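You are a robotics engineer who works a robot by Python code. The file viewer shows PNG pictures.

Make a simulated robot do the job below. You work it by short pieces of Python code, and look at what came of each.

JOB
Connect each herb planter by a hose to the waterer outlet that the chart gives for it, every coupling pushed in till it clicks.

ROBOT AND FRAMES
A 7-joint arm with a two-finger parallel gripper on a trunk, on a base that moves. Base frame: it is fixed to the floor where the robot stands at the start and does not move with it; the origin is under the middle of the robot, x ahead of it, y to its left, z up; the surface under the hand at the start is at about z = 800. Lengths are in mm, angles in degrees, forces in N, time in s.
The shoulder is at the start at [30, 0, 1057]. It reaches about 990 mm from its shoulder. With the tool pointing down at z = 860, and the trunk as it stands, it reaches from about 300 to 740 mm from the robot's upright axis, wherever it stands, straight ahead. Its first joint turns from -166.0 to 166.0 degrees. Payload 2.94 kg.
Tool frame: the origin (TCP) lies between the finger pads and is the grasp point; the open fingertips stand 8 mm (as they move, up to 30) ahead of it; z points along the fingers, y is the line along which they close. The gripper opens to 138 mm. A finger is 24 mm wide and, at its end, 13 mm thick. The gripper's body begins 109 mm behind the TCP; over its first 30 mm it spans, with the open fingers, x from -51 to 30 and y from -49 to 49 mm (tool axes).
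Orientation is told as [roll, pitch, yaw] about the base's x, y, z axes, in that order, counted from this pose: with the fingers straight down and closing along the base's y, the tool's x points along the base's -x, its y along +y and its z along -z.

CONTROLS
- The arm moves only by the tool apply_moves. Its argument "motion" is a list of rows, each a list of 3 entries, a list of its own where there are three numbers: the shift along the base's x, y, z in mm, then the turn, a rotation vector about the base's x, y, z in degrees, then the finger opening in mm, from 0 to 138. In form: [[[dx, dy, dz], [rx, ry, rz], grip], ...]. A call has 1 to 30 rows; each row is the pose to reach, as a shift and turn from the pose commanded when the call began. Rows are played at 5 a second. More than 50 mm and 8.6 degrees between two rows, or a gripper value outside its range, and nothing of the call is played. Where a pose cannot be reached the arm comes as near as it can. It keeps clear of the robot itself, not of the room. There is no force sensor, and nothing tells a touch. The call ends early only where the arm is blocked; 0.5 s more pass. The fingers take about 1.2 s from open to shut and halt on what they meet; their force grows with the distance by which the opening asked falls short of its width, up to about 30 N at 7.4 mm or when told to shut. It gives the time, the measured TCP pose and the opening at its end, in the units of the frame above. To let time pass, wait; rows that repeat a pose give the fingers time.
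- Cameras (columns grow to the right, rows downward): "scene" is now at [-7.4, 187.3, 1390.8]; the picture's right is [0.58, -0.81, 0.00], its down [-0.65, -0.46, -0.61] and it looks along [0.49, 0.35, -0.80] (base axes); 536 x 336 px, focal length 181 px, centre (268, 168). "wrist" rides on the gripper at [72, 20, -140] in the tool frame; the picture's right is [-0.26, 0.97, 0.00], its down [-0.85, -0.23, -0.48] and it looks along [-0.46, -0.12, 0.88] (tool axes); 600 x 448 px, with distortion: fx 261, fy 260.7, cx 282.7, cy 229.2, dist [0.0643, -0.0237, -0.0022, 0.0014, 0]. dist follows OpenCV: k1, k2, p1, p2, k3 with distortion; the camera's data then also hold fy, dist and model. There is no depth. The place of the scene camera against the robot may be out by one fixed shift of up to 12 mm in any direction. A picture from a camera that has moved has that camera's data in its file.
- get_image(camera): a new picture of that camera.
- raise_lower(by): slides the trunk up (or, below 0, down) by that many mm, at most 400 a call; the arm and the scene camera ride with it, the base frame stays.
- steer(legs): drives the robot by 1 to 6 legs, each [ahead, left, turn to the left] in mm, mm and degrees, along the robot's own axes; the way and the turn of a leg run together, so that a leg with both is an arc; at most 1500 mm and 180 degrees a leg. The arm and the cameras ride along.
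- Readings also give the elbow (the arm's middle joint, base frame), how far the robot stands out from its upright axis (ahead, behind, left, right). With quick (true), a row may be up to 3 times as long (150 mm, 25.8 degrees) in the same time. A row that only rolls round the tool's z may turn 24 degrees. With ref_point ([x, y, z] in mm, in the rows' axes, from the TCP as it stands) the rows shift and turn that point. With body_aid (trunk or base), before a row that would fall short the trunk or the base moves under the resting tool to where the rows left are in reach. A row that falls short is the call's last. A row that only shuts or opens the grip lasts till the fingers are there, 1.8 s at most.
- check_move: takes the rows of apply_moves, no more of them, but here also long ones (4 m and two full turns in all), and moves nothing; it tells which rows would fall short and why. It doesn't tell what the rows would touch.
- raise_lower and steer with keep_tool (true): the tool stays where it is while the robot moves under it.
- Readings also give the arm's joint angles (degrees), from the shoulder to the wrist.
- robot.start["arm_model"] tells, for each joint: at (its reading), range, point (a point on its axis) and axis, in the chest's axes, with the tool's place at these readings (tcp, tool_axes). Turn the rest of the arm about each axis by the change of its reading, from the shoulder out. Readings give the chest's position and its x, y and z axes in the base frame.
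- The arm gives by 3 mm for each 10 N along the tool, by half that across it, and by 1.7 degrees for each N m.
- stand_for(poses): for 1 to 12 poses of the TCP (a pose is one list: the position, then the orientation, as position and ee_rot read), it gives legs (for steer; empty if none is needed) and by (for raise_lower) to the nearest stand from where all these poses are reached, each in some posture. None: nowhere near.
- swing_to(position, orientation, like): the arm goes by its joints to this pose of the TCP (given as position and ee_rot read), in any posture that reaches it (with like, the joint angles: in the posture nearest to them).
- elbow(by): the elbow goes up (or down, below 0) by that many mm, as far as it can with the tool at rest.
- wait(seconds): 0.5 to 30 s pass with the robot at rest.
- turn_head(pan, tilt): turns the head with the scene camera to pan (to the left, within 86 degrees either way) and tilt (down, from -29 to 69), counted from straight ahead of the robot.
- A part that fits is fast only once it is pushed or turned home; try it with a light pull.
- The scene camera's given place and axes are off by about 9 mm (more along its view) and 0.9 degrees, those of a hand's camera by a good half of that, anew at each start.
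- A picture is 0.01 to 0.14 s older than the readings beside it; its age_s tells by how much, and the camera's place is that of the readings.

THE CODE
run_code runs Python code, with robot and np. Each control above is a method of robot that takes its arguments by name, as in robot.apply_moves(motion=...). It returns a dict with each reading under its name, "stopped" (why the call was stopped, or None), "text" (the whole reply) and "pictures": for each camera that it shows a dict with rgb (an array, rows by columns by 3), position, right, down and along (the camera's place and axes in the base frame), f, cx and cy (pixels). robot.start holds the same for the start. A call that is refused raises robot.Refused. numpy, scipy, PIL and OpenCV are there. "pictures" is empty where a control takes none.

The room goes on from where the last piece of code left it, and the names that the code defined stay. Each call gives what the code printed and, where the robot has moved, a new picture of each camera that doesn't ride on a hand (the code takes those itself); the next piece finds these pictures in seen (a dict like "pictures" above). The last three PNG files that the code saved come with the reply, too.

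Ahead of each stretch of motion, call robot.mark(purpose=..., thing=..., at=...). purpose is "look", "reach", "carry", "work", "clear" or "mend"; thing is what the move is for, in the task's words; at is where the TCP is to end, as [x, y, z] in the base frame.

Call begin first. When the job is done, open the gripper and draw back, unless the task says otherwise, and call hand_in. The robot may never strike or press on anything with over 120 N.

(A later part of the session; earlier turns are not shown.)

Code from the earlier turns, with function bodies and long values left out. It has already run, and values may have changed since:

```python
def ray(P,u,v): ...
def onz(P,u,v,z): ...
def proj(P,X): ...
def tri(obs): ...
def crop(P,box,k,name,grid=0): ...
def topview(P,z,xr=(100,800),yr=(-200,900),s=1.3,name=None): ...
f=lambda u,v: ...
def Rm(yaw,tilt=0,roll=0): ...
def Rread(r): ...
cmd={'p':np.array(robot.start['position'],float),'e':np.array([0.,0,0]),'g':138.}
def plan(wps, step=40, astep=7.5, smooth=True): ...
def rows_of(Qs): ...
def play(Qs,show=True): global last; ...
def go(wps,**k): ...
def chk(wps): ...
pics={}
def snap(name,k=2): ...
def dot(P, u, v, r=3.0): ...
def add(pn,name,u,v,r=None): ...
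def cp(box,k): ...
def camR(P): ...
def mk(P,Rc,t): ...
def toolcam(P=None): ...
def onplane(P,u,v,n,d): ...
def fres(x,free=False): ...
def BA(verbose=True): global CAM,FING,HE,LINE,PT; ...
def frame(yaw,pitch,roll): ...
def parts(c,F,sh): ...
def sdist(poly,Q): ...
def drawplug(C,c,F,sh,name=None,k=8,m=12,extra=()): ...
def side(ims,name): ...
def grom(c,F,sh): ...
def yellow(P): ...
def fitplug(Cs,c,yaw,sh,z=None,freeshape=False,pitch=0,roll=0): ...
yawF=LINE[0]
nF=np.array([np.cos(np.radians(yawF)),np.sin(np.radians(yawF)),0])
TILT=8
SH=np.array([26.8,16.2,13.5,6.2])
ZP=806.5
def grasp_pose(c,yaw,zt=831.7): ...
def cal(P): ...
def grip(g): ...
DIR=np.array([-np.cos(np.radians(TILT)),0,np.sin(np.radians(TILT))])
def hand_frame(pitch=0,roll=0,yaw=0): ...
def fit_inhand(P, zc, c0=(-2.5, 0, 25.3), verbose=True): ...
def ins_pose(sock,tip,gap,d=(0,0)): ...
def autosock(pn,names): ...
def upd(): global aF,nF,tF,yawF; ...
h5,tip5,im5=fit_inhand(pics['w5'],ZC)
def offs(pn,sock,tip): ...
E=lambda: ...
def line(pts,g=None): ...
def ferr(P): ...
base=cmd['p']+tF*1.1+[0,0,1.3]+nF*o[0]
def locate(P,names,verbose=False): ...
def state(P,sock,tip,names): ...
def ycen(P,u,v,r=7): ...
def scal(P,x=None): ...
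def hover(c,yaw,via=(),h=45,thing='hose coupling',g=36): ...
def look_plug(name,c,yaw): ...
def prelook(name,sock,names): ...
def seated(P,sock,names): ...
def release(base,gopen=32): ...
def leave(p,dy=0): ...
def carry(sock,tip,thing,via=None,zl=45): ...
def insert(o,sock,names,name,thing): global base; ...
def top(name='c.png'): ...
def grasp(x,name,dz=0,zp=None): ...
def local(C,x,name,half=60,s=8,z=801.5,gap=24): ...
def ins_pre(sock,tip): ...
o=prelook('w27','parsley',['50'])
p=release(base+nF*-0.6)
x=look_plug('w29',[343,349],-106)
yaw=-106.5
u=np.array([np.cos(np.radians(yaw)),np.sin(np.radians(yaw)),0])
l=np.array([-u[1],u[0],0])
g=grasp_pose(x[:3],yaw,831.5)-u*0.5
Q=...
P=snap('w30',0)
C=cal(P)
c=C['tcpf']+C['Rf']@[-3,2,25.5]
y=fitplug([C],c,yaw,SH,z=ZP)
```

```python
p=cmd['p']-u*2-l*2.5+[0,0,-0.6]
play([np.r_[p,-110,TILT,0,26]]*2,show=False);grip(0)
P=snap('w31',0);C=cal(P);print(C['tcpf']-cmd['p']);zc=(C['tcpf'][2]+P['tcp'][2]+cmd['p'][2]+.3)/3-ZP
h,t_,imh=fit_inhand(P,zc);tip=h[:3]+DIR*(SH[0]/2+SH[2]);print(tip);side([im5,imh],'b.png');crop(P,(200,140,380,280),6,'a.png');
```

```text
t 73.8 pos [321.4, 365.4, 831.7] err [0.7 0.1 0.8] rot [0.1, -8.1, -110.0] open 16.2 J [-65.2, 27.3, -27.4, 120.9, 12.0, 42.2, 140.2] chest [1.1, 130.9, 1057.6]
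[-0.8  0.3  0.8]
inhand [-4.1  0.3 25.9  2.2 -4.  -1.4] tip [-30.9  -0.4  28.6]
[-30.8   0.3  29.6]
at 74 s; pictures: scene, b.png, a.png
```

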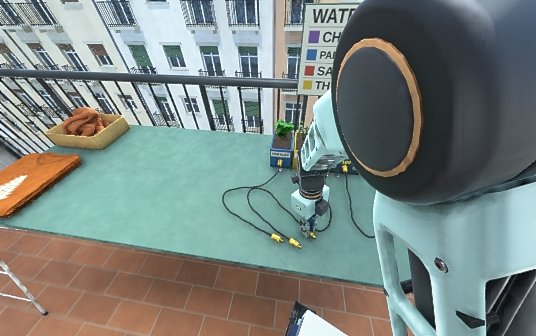

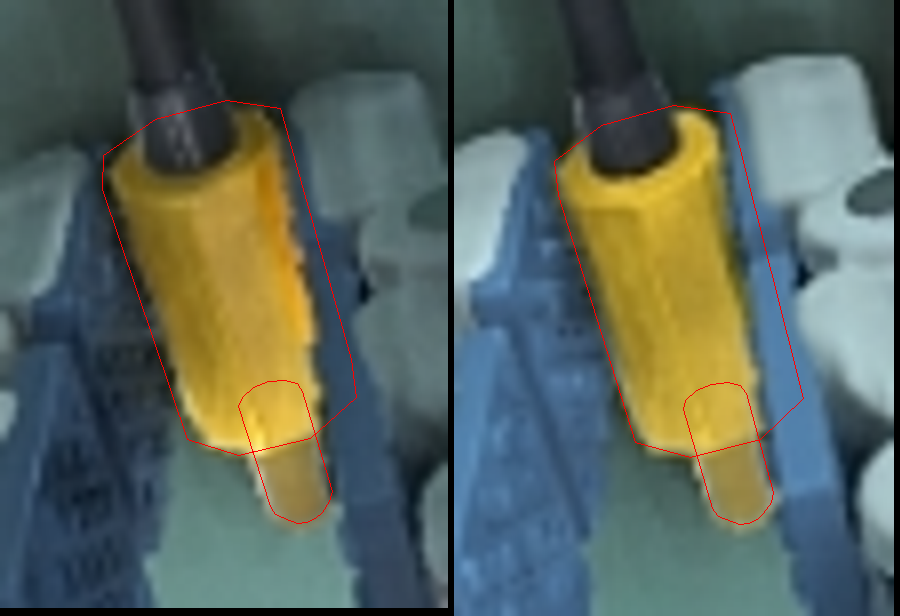

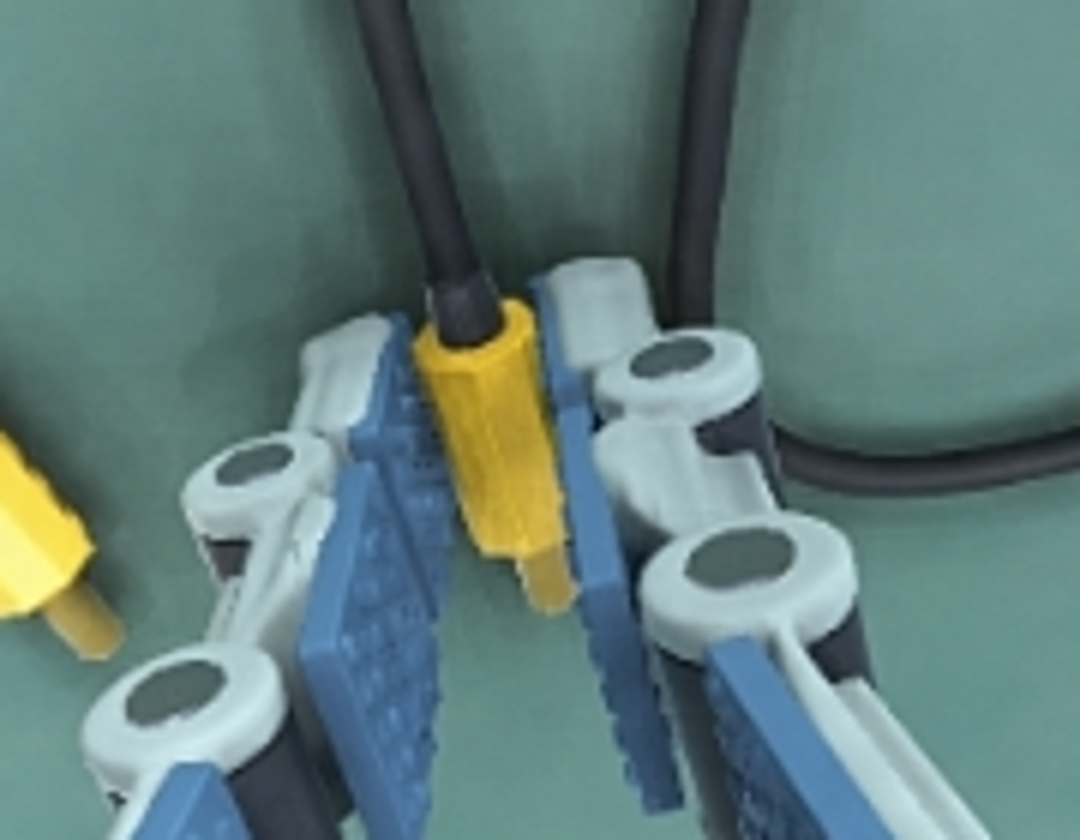

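```python
tip[1]=-0.1
pre=ins_pre('50',tip);p0=cmd['p'].copy();y0=cmd['e'][0]
via=[(p0+[25,5,85],(y0+18,TILT),0),(pre-nF*80+[0,0,50],(yawF-22,TILT),0)]
chk(via+[(pre+nF*27,(yawF,TILT),0)])
carry('50',tip,'hose coupling to the 50 ml outlet',via=via)
o=prelook('w32','50',['200','sage'])
```

```text
every row is in reach
t 78.1 pos [598.9, 356.0, 867.5] err [ 0.5 -0.6 -0.4] rot [-0.1, -8.0, 21.0] open 16.2 J [-22.0, 41.7, -0.5, 82.1, 0.2, 48.3, 0.6] chest [0.9, 130.9, 1057.6]
inhand [-5.  -0.3 26.   1.2 -6.1 -1.5] tip [-31.7  -1.   29.2]
['200'] px res [-0.  -0.1]
socket-tip(in,left,up) [ 7.9  0.1 -0.3] tcp-cmd [ 0.1 -0.6 -0. ] rot [-0.1  0.1 -0.2]
at 78 s; pictures: scene, w32.png, b.png
```

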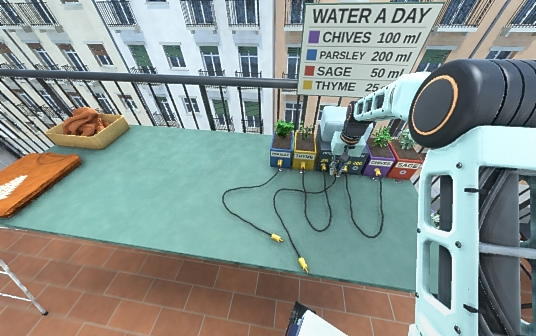

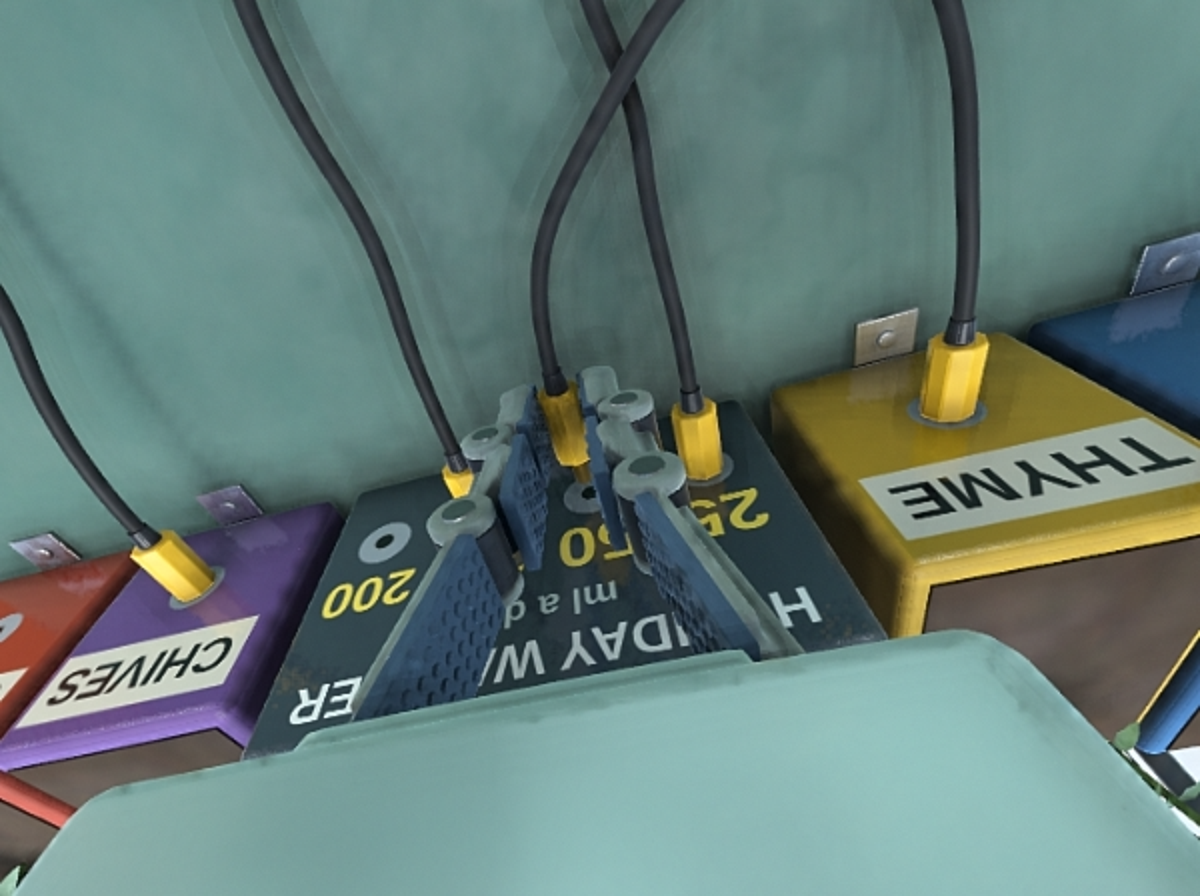

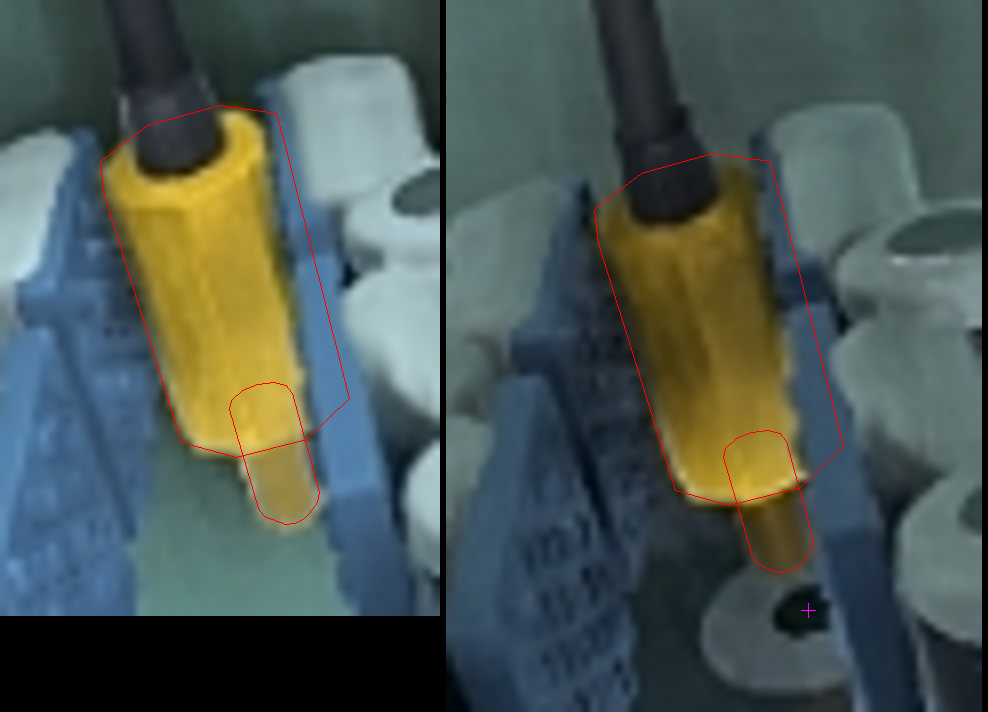

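```python
print(insert(o+[0.3,0,0.1],'50',['200'],'w33','hose coupling into the 50 ml outlet'))
Sa=top()
```

```text
t 80.2 pos [619.4, 364.8, 868.3] err [-3.  -1.5  0. ] rot [-0.1, -7.3, 20.8] open 16.2 J [-22.1, 45.6, -0.5, 74.8, 0.2, 52.4, 0.8] chest [-0.9, 128.5, 1058.3]
['200'] px res [-0. -0.]
socket-tip(in,left,up) [-13.2  -0.3  -0.2] tcp-cmd [-4.3 -0.6 -0.1] rot [-0.3  0.7 -0.4]
t 80.7 pos [619.0, 364.7, 867.8] err [ 4.1  1.3 -0.5] rot [-0.2, -8.3, 20.8] open 16.2 J [-22.1, 44.5, -0.5, 76.9, 0.2, 50.3, 0.9] chest [0.9, 130.4, 1057.1]
['200'] px res [-0.  -0.1]
socket-tip(in,left,up) [-13.2  -0.3  -0.3] tcp-cmd [ 3.2 -0.5 -0.6] rot [-0.  -0.3 -0.4]
True
at 81 s; pictures: scene, a.png, c.png
```

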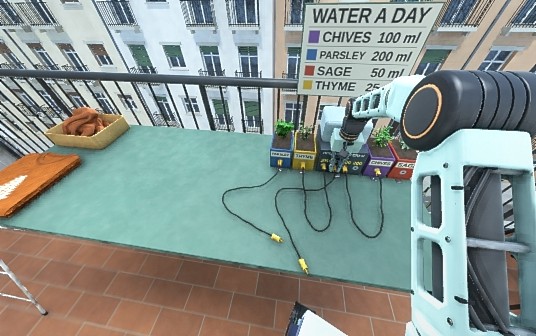

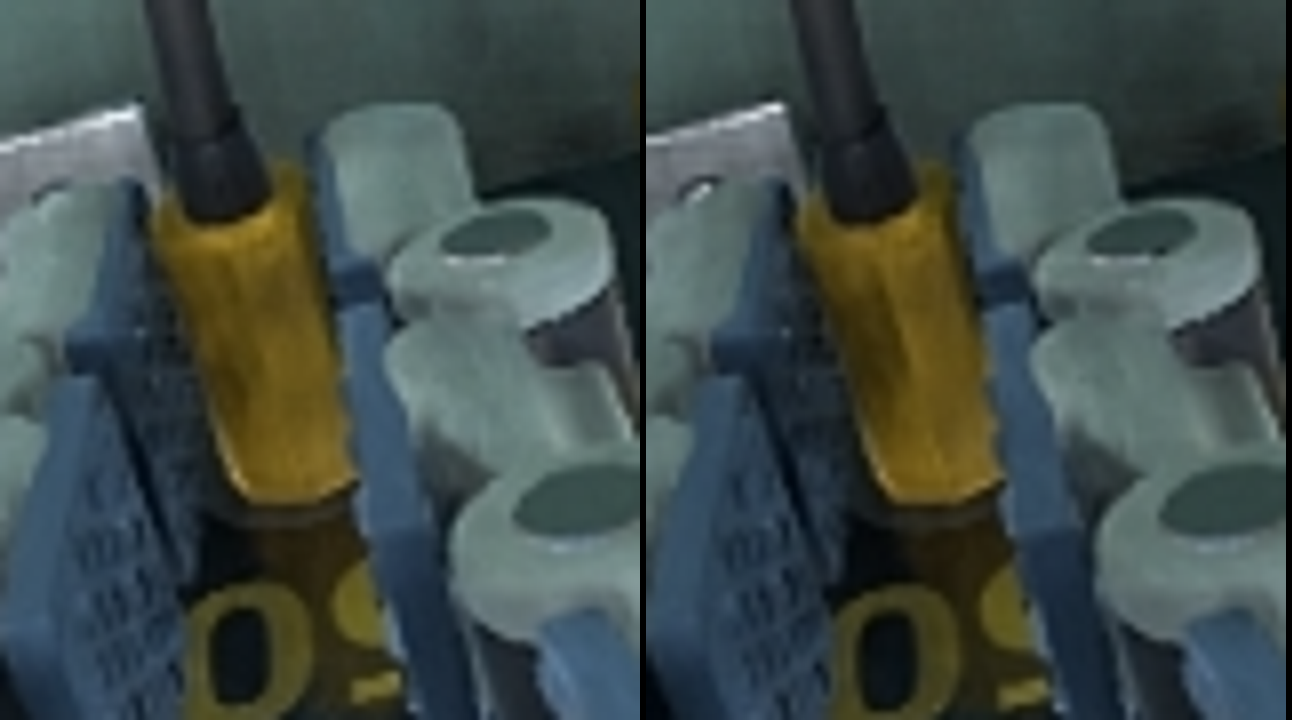

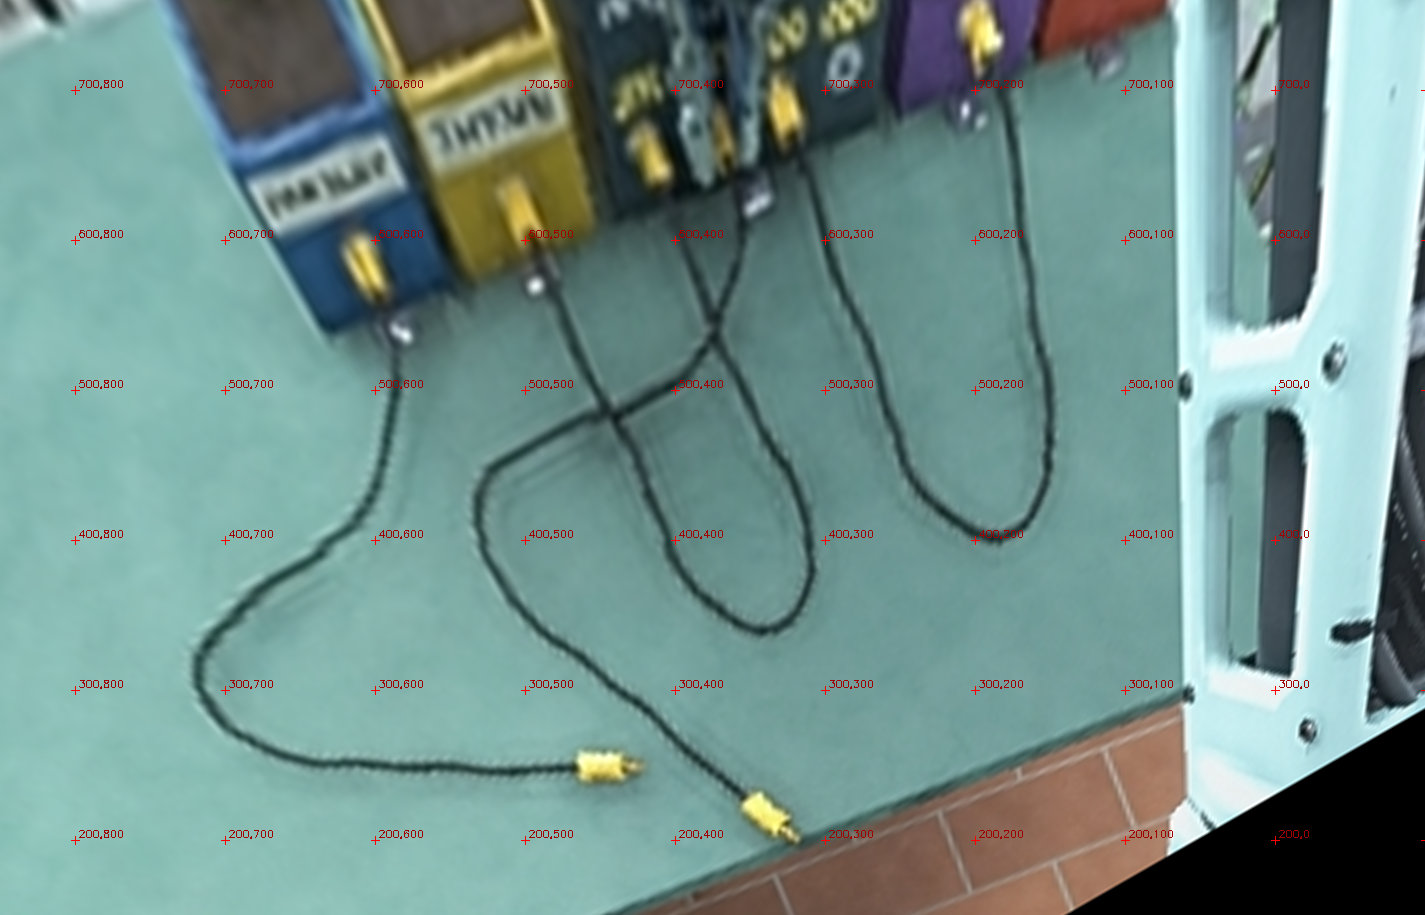

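```python
p=base+nF*12.3
g=grasp_pose([216,340],-127)
chk(leave(p,-8)+[(g+[0,0,50],(-127,TILT),30),(g,(-127,TILT),30)])
print(robot.stand_for(poses=[[float(v) for v in g]+[0,-8,-127]])['text'])
Qs=plan(leave(p,-8)+[(g+[0,0,50],(-127,TILT),30),(g,(-127,TILT),30)]);print(len(Qs));print(robot.check_move(motion=rows_of(Qs))['text'])
```

```text
every row is in reach
legs: []
by: 0.0
22
would fall short: row 20, 21 (row 20: the arm would meet the robot's body; short by 18.0 mm and 7.0 degrees; another posture of the arm reaches the last pose; with body_aid the robot looks for a place from which the rows are in reach)
at 81 s; pictures: scene
```

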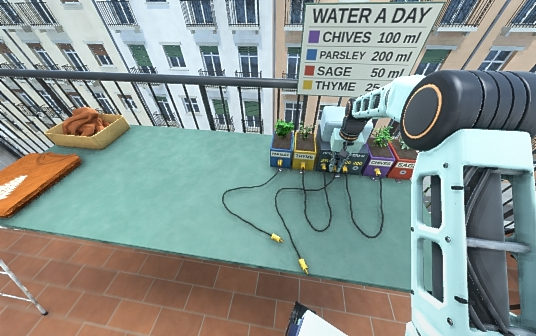

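```python
def tryway(wp):
    Qs=plan(wp);t=robot.check_move(motion=rows_of(Qs[:30]))['text'];return len(Qs),t[:150]
for yaw in(-127,-120,-113):
    u=np.array([np.cos(np.radians(yaw)),np.sin(np.radians(yaw)),0]);g=grasp_pose([216,340],yaw)
    for back,hh in((5,45),(25,40),(45,35)):
        print(yaw,back,hh,tryway(leave(p,-8)+[(g+[0,0,hh]-u*back,(yaw,TILT),30),(g+[0,0,15],(yaw,TILT),30),(g,(yaw,TILT),30),(g+[0,0,22],(yaw,TILT),30)]))
```

```text
-127 5 45 (23, "would fall short: row 20, 21, 23 (row 20: the arm would meet the robot's body; short by 17.0 mm and 6.0 degrees; another posture of the arm reaches th")
-127 25 40 (23, 'every row is in reach')
-127 45 35 (23, 'every row is in reach')
-120 5 45 (22, 'every row is in reach')
-120 25 40 (22, "would fall short: row 22 (row 22: the arm would meet the robot's body; short by 4.0 mm and 0.0 degrees; another posture of the arm reaches the last po")
-120 45 35 (22, 'every row is in reach')
-113 5 45 (21, 'every row is in reach')
-113 25 40 (21, 'every row is in reach')
-113 45 35 (21, 'every row is in reach')
at 81 s; pictures: scene
```

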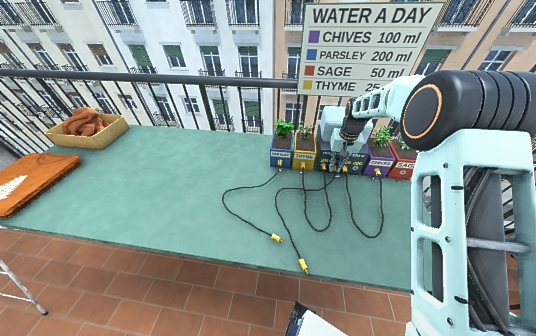

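```python
p=release(base+nF*-0.4,28)
yaw=-118;u=np.array([np.cos(np.radians(yaw)),np.sin(np.radians(yaw)),0]);g=grasp_pose([216,340],yaw)
wp=[(p-nF*4+[0,0,28],(yawF,TILT),28),(p-nF*30+[0,0,55],(yawF-8,TILT),30),(g+[0,0,38]-u*35,(yaw,TILT),32)]
print(tryway(wp))
robot.mark(purpose='reach',thing='hose coupling for the sage',at=g.tolist())
go(wp)
x=look_plug('w34',[216,340],-127);C=cal(pics['w34']);local(C,x,'a.png',gap=32)
```

```text
(20, 'every row is in reach')
t 86.0 pos [235.5, 376.4, 869.2] err [-0.  -0.3 -0.5] rot [0.1, -8.0, -118.4] open 31.1 J [-80.2, 16.3, -31.8, 129.2, 9.4, 45.1, 160.0] chest [-0.4, 130.5, 1058.4]
[ 199.9  325.8  806.5 -138.5    9.4   28.9   26.8   16.2   13.5    6.2]
at 86 s; pictures: scene, w34.png, b.png, a.png
```

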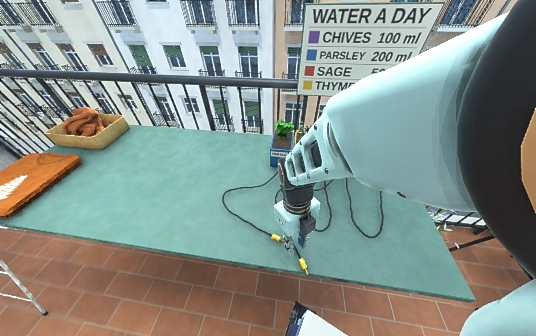

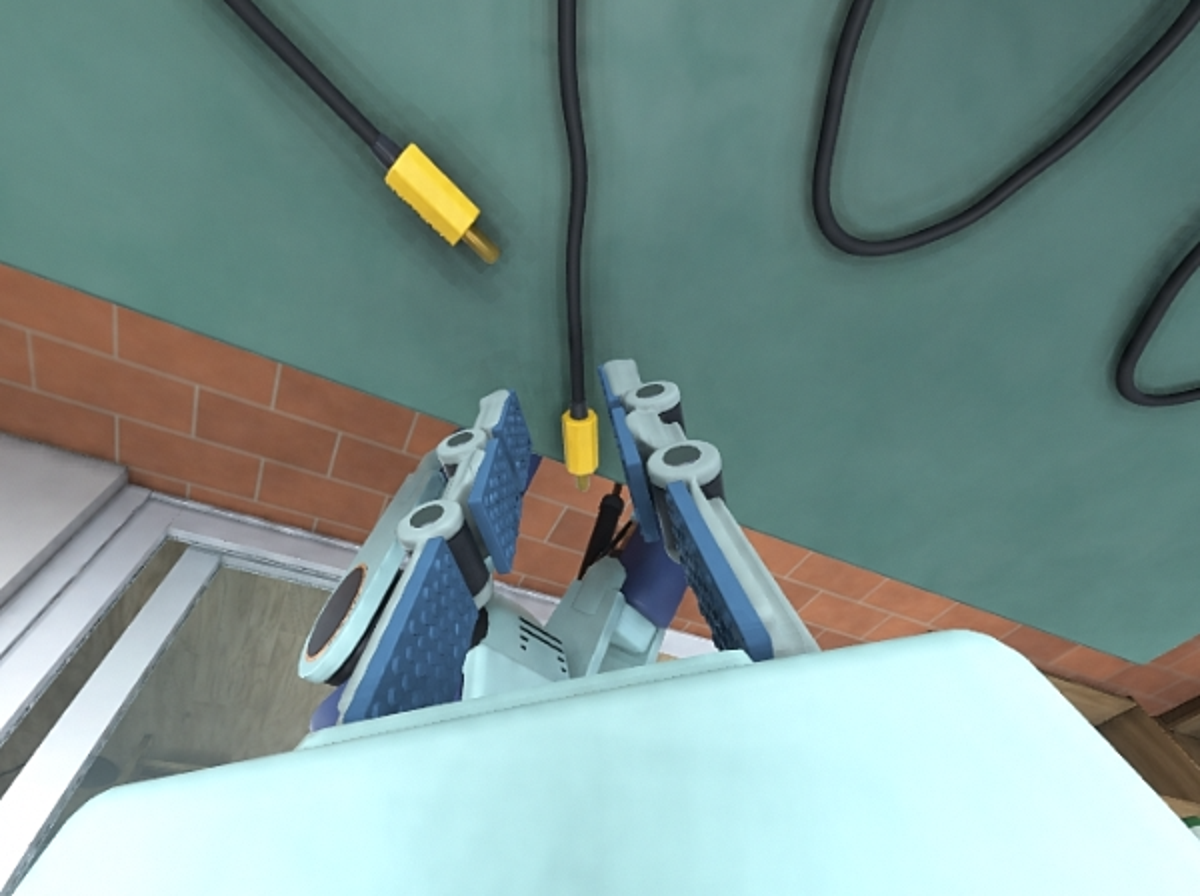

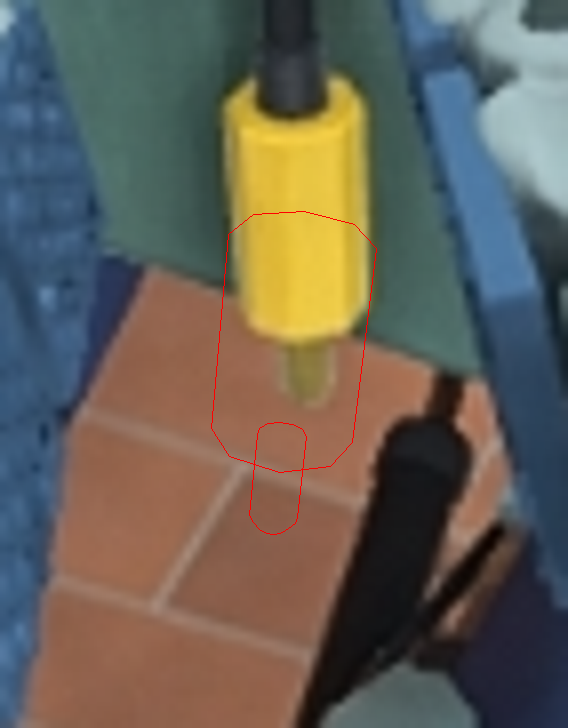

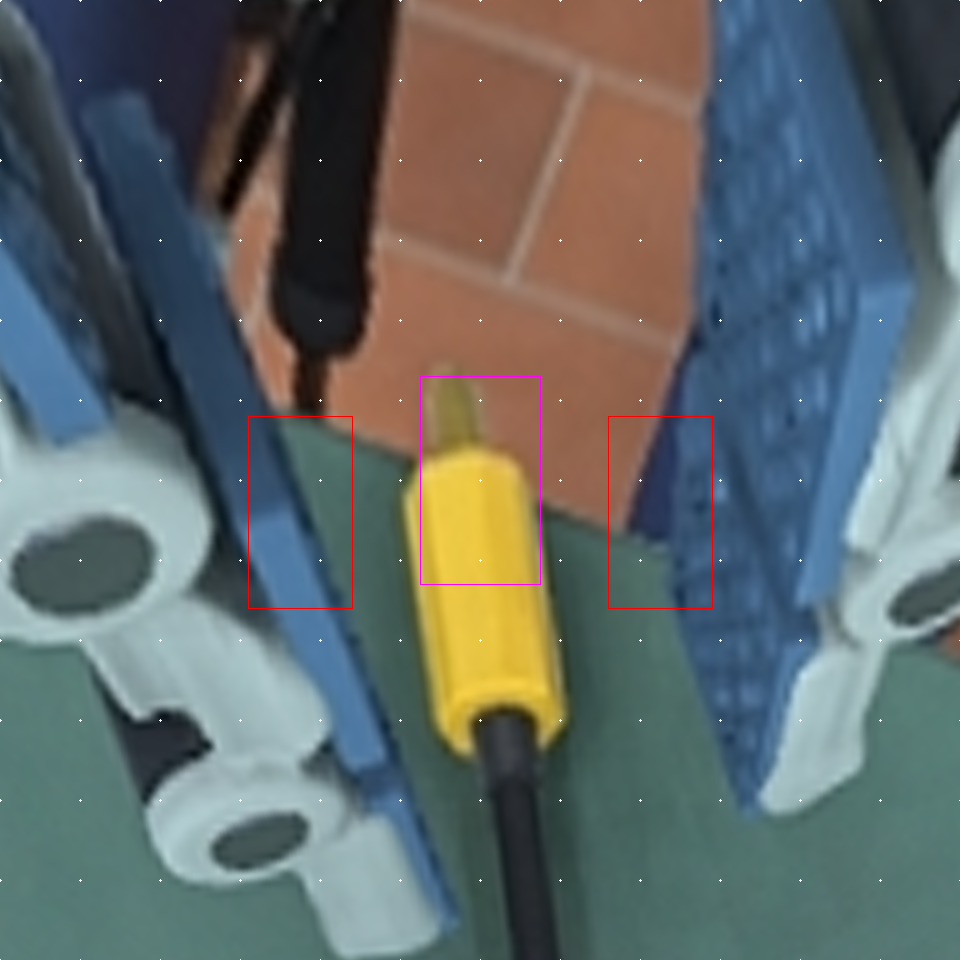

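```python
yellow0=yellow
def yellow(P):
    a=P['rgb'].astype(float);return yellow0(P)*np.clip((a[...,1]/(a[...,0]+1)-0.69)/0.06,0,1)
x=fitplug([C],[215,340,ZP],-130,SH,z=ZP);print(x);drawplug(C,x[:3],frame(*x[3:6]),SH,'b.png',m=25)
for yaw in(-130,-126,-122,-118):
    u=np.array([np.cos(np.radians(yaw)),np.sin(np.radians(yaw)),0]);g=grasp_pose(x[:3],yaw)
    Qs=plan([(g+[0,0,16]-u*6,(yaw,TILT),32),(g,(yaw,TILT),32),(g+[0,0,22]-u*8,(yaw,TILT),32),(g+[50,10,70],(yaw+15,TILT),32)],step=20,astep=5)
    print(yaw,robot.check_move(motion=rows_of(Qs))['text'][:150])
```

```text
[ 213.6  339.5  806.5 -130.3    4.6  -18.6   26.8   16.2   13.5    6.2]
-130 every row is in reach
-126 every row is in reach
-122 every row is in reach
-118 every row is in reach
at 86 s; pictures: scene, b.png
```

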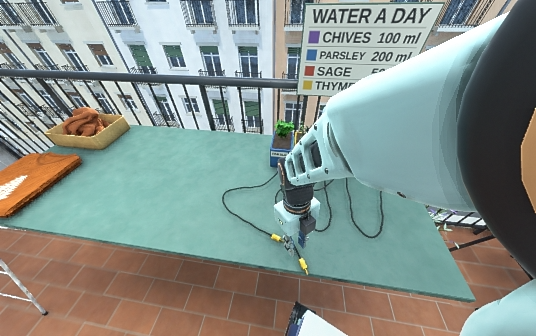

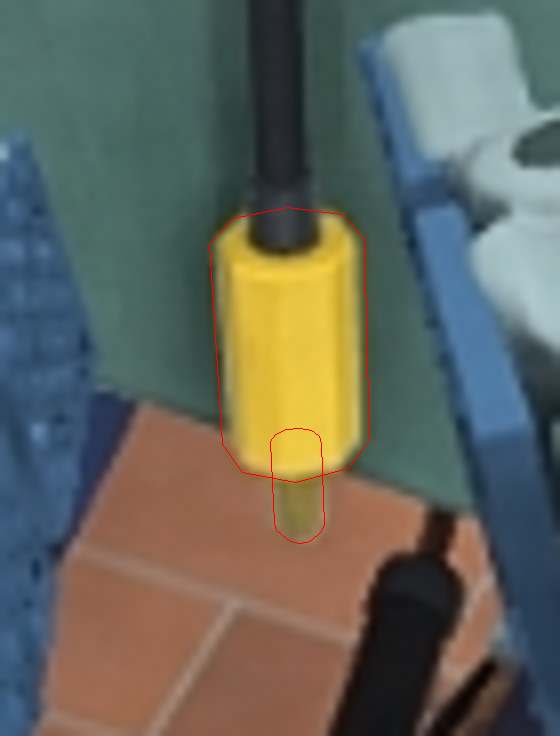

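```python
yaw=-126;u=np.array([np.cos(np.radians(yaw)),np.sin(np.radians(yaw)),0]);g=grasp_pose(x[:3],yaw,831.6)
Qs=plan([(g+[0,0,16]-u*6,(yaw,TILT),32),(g+[0,0,4],(yaw,TILT),32),(g,(yaw,TILT),32)],step=20,astep=5)
r=play(list(Qs)+[Qs[-1]])
if not r['stopped'] and np.linalg.norm(np.array(r['position'])-g)<3:
    grip(0)
    P=snap('w35',0);C=cal(P);print(C['tcpf']-cmd['p']);zc=(C['tcpf'][2]+P['tcp'][2]+cmd['p'][2])/3-ZP
    h,t_,imh=fit_inhand(P,zc);tip=h[:3]+DIR*(SH[0]/2+SH[2]);print(tip);side([im5,imh],'b.png');crop(P,(200,140,380,280),6,'a.png')
```

```text
t 87.1 pos [217.5, 344.3, 831.6] err [ 0.1 -0.5  0. ] rot [0.1, -8.1, -126.2] open 31.1 J [-78.3, 18.1, -31.5, 136.8, 14.3, 36.6, 161.5] chest [0.7, 130.7, 1056.4]
t 87.9 pos [217.6, 344.4, 831.6] err [ 0.2 -0.4  0. ] rot [0.1, -8.1, -126.2] open 16.1 J [-78.3, 18.1, -31.5, 136.8, 14.2, 36.6, 161.5] chest [0.7, 130.8, 1056.3]
[-1.3 -0.9 -0.4]
inhand [-2.7 -0.1 25.6  4.9 -8.8 -0.9] tip [-29.6  -0.6  27. ]
[-29.4  -0.1  29.3]
at 88 s; pictures: scene, b.png, a.png
```

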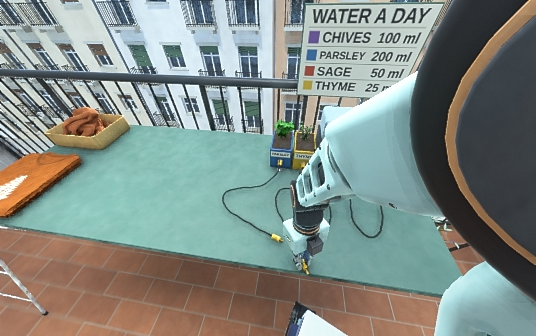

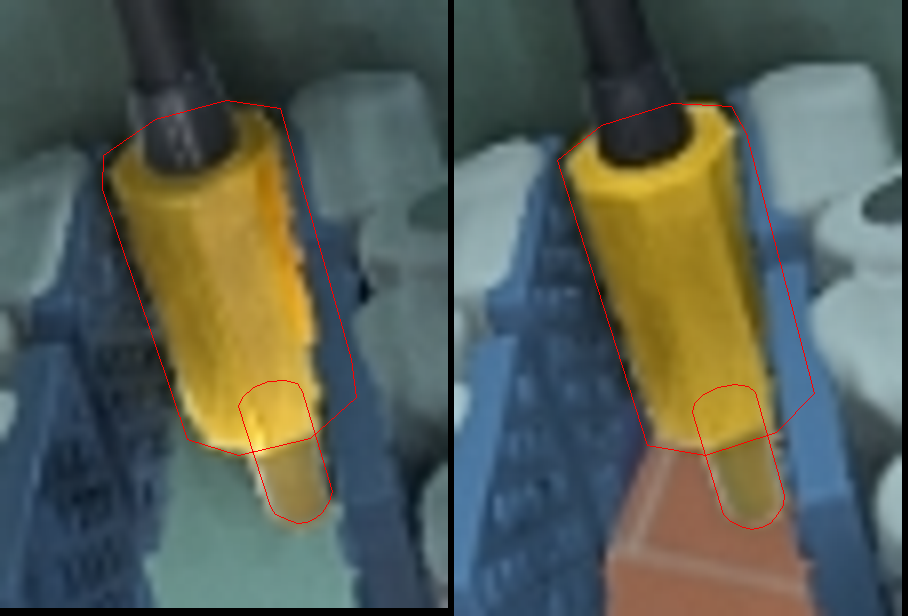

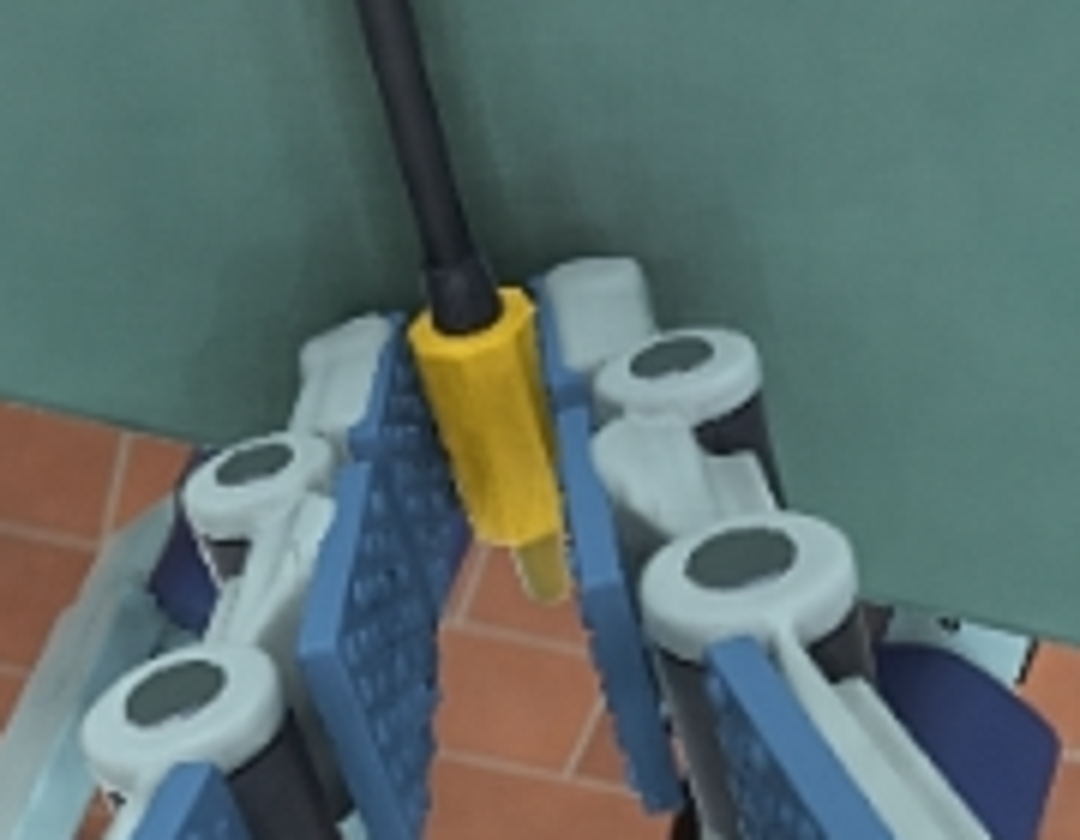

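```python
yellow=yellow0
pre=ins_pre('sage',tip);p0=cmd['p'].copy();y0=cmd['e'][0]
u=np.array([np.cos(np.radians(y0)),np.sin(np.radians(y0)),0])
wp=[(p0+[0,0,22]-u*8,(y0,TILT),0),(p0+[60,-10,85],(y0+22,TILT),0),((370,210,1020),(-62,TILT),0),((470,100,1040),(-25,TILT),0),((590,55,970),(6,TILT),0),(pre-nF*30+[0,0,14],(yawF-2,TILT),0),(pre-nF*8,(yawF,TILT),0),(pre,(yawF,TILT),0)]
Qs=plan(wp,step=38);print(len(Qs));t=robot.check_move(motion=rows_of(Qs[:30]))['text'];print(t)
if t.startswith('every'):
    robot.mark(purpose='carry',thing='hose coupling to the sage planter',at=pre.tolist())
    play(Qs)
    o=prelook('w36','sage',['200'])
```

```text
23
every row is in reach
t 93.8 pos [701.6, 95.0, 869.1] err [ 0.6 -0.7  1.2] rot [-0.4, -7.8, 21.1] open 16.1 J [-2.6, 52.8, -13.5, 62.2, 16.2, 59.5, -33.4] chest [-0.4, 131.0, 1057.8]
inhand [-3.6 -0.6 25.7  2.4 -8.3 -2.3] tip [-30.4  -1.7  28.4]
['200'] px res [ 0. -0.]
socket-tip(in,left,up) [ 8.4 -1.2 -1. ] tcp-cmd [-0.3  0.7  0.7] rot [-0.4  0.1 -0.1]
at 94 s; pictures: scene, w36.png, b.png
```

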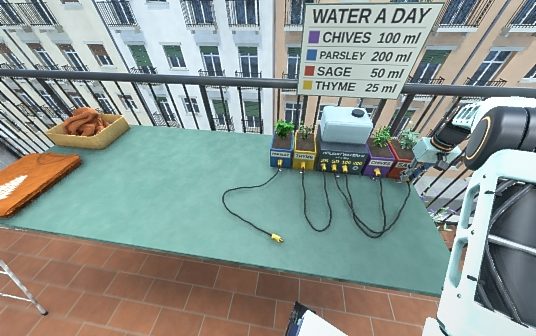

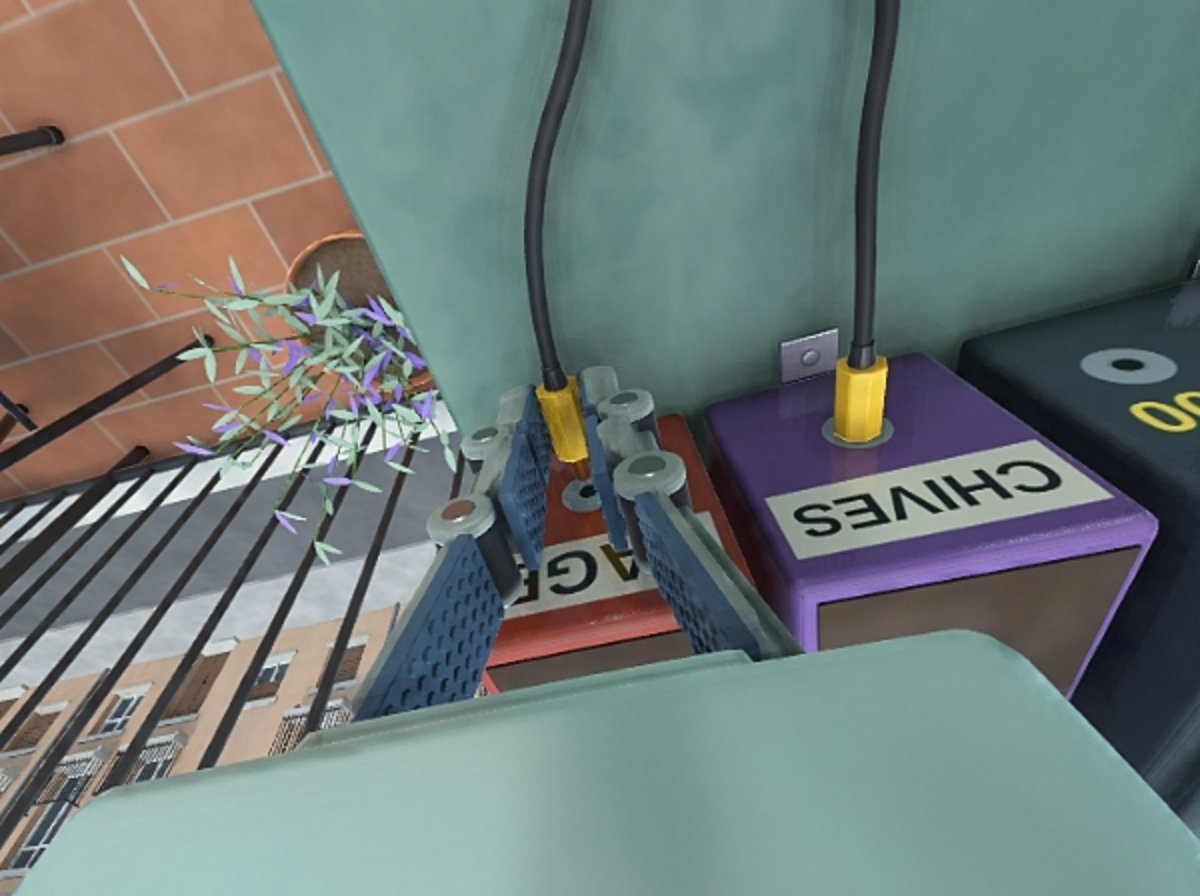

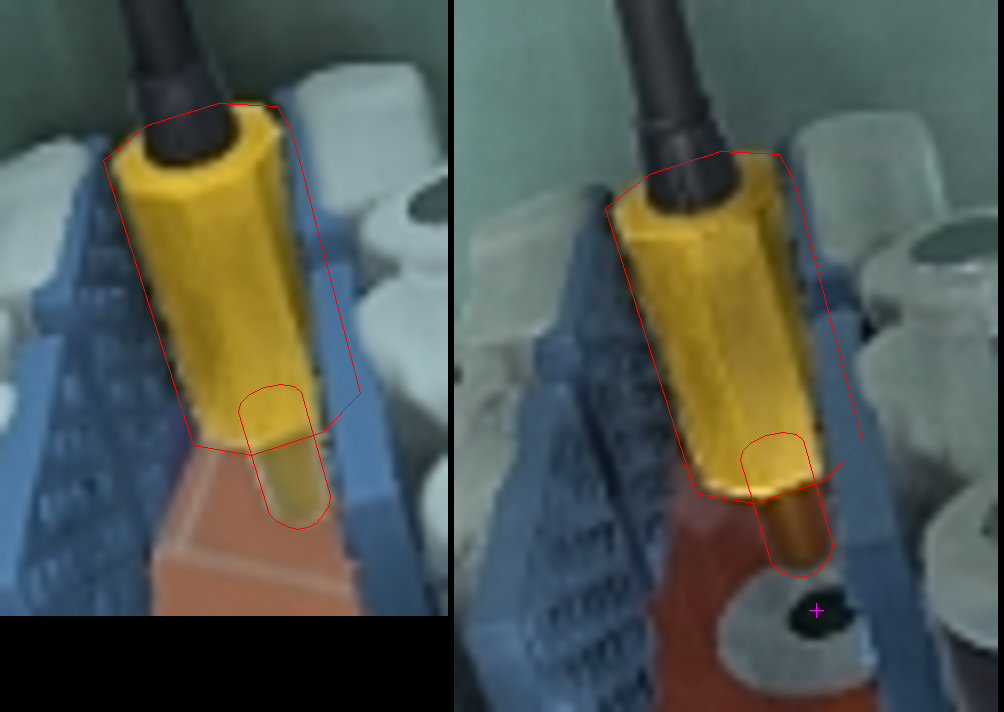

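```python
print(insert(o+[0.2,0.7,0.3],'sage',['200'],'w37','hose coupling into the sage planter'))
Sa=top()
```

```text
t 96.0 pos [722.7, 104.4, 868.3] err [-2.9 -0.6  0.5] rot [-0.1, -7.2, 20.9] open 16.1 J [-2.5, 57.9, -13.5, 52.4, 15.8, 64.7, -31.1] chest [-0.2, 130.4, 1057.8]
['200'] px res [-0.  -0.1]
socket-tip(in,left,up) [-13.8  -0.9  -0.4] tcp-cmd [-4.1  0.6  0.6] rot [-0.5  0.8 -0.1]
t 96.8 pos [721.9, 103.6, 868.8] err [3.8 1.5 1. ] rot [-0.4, -8.5, 20.9] open 16.1 J [-2.6, 56.0, -13.2, 56.0, 16.1, 61.6, -31.9] chest [0.6, 130.5, 1057.5]
['200'] px res [ 0.  -0.1]
socket-tip(in,left,up) [-13.5  -0.5  -1.2] tcp-cmd [2.9 0.2 0.6] rot [-0.3 -0.6 -0.1]
True
at 97 s; pictures: scene, a.png, c.png
```

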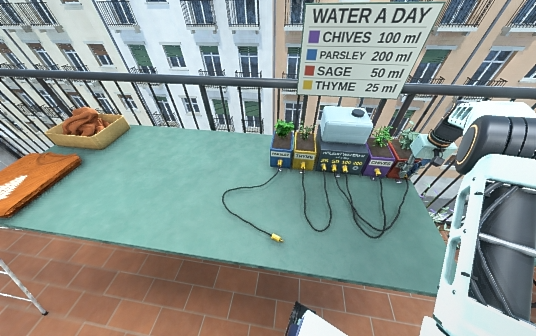

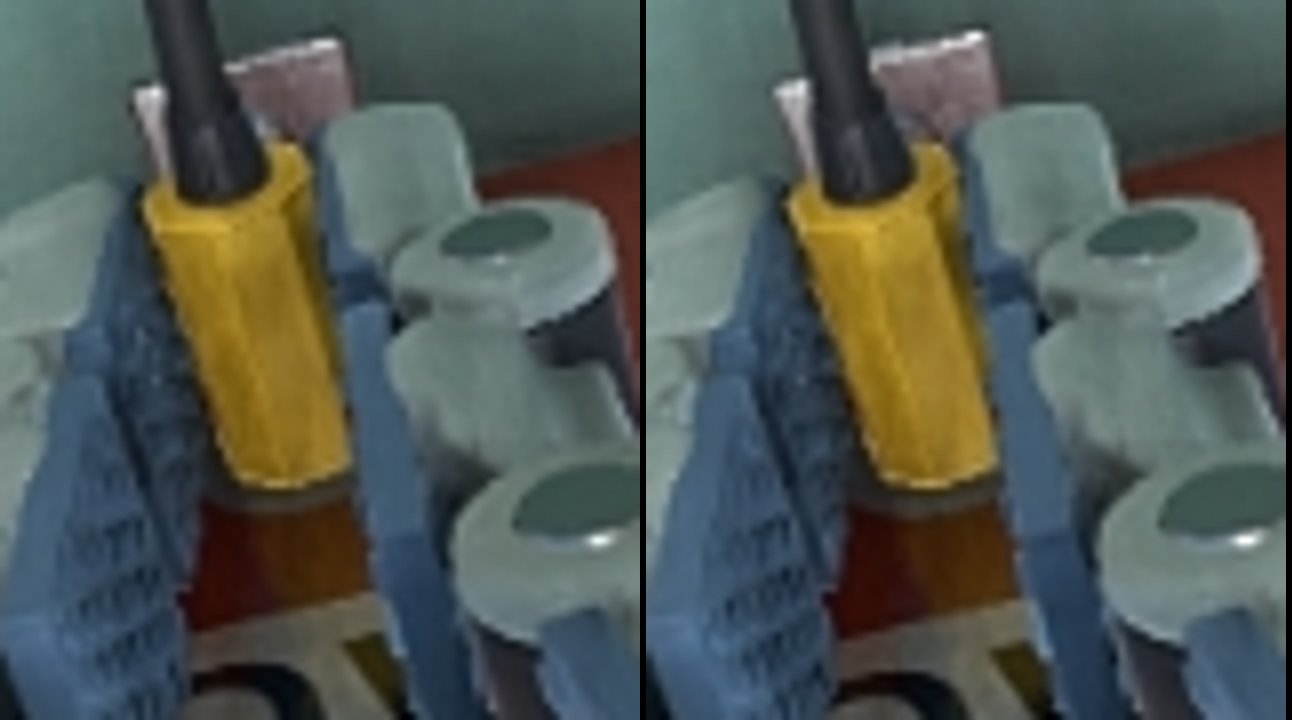

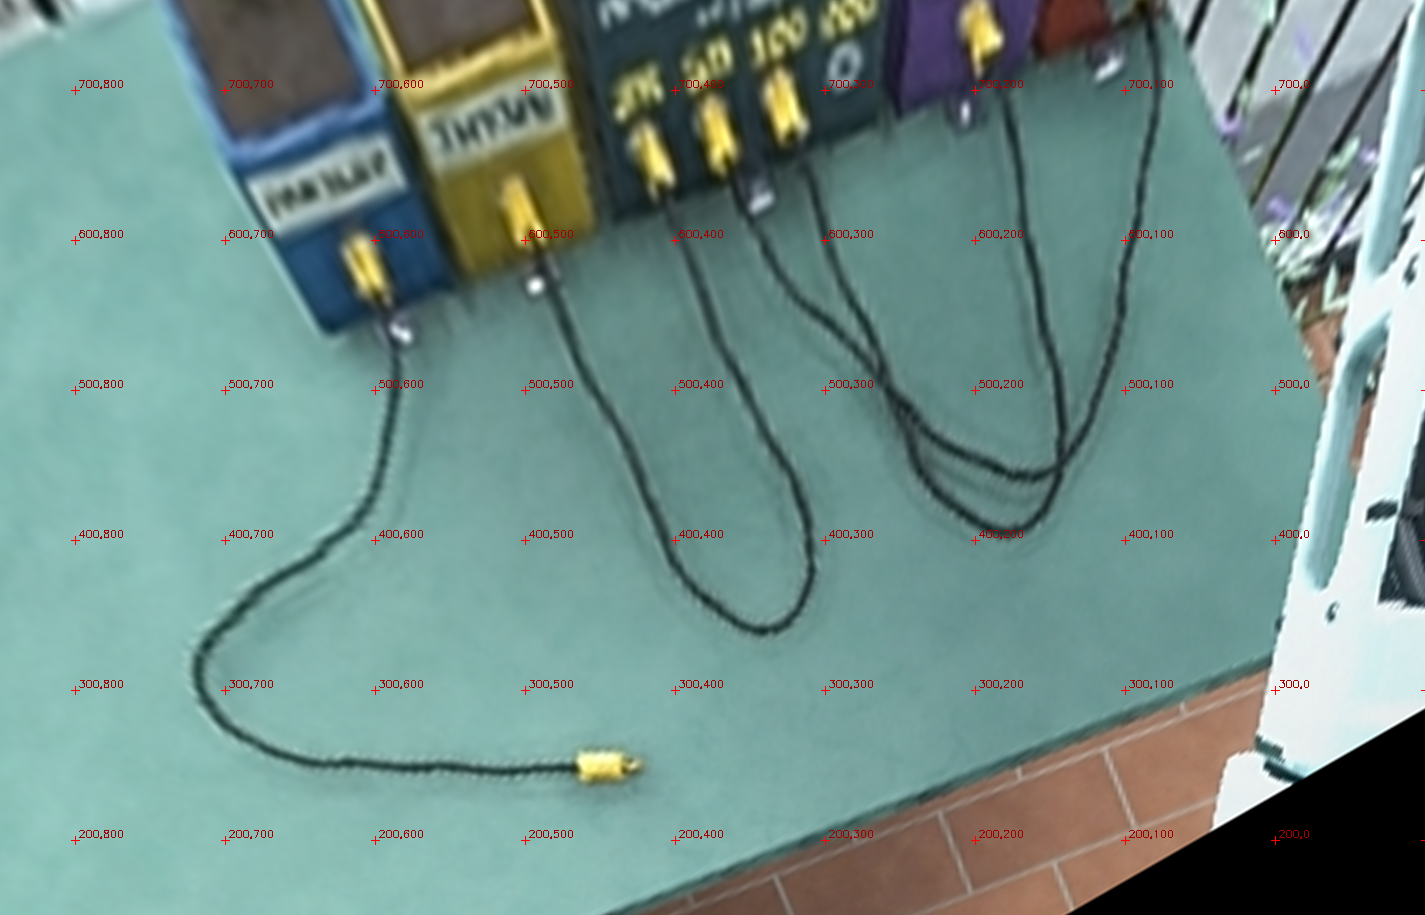

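```python
xa=fitplug([cal(pics['w34']),cal(pics['w29'])],[248,448,ZP],-90,SH);print(xa)
p=base+nF*12.3
g=grasp_pose(xa[:3],xa[3]);u=np.array([np.cos(np.radians(xa[3])),np.sin(np.radians(xa[3])),0])
t=tryway(leave(p,-5)+[(g+[0,0,42]-u*8,(xa[3],TILT),34),(g,(xa[3],TILT),34)]);print(t)
if t[1].startswith('every'):
    p=release(base+nF*-0.5,30)
    hover(xa[:3],xa[3],via=leave(p,-5),thing='hose coupling for the 200 ml outlet',g=34,h=42)
    x=look_plug('w38',xa[:3],xa[3])
```

```text
[245.  447.9 802.8 -87.1   6.2  -3.5  26.8  16.2  13.5   6.2]
(18, 'every row is in reach')
t 101.1 pos [245.0, 459.9, 874.2] err [0.6 0.4 0.5] rot [0.1, -8.1, -87.4] open 34.1 J [-96.4, 27.9, -43.9, 116.2, 17.9, 51.1, 130.1] chest [0.2, 130.3, 1057.1]
[246.1 447.9 806.5 -89.1   0.9  16.9  26.8  16.2  13.5   6.2]
at 101 s; pictures: scene, w38.png, b.png
```

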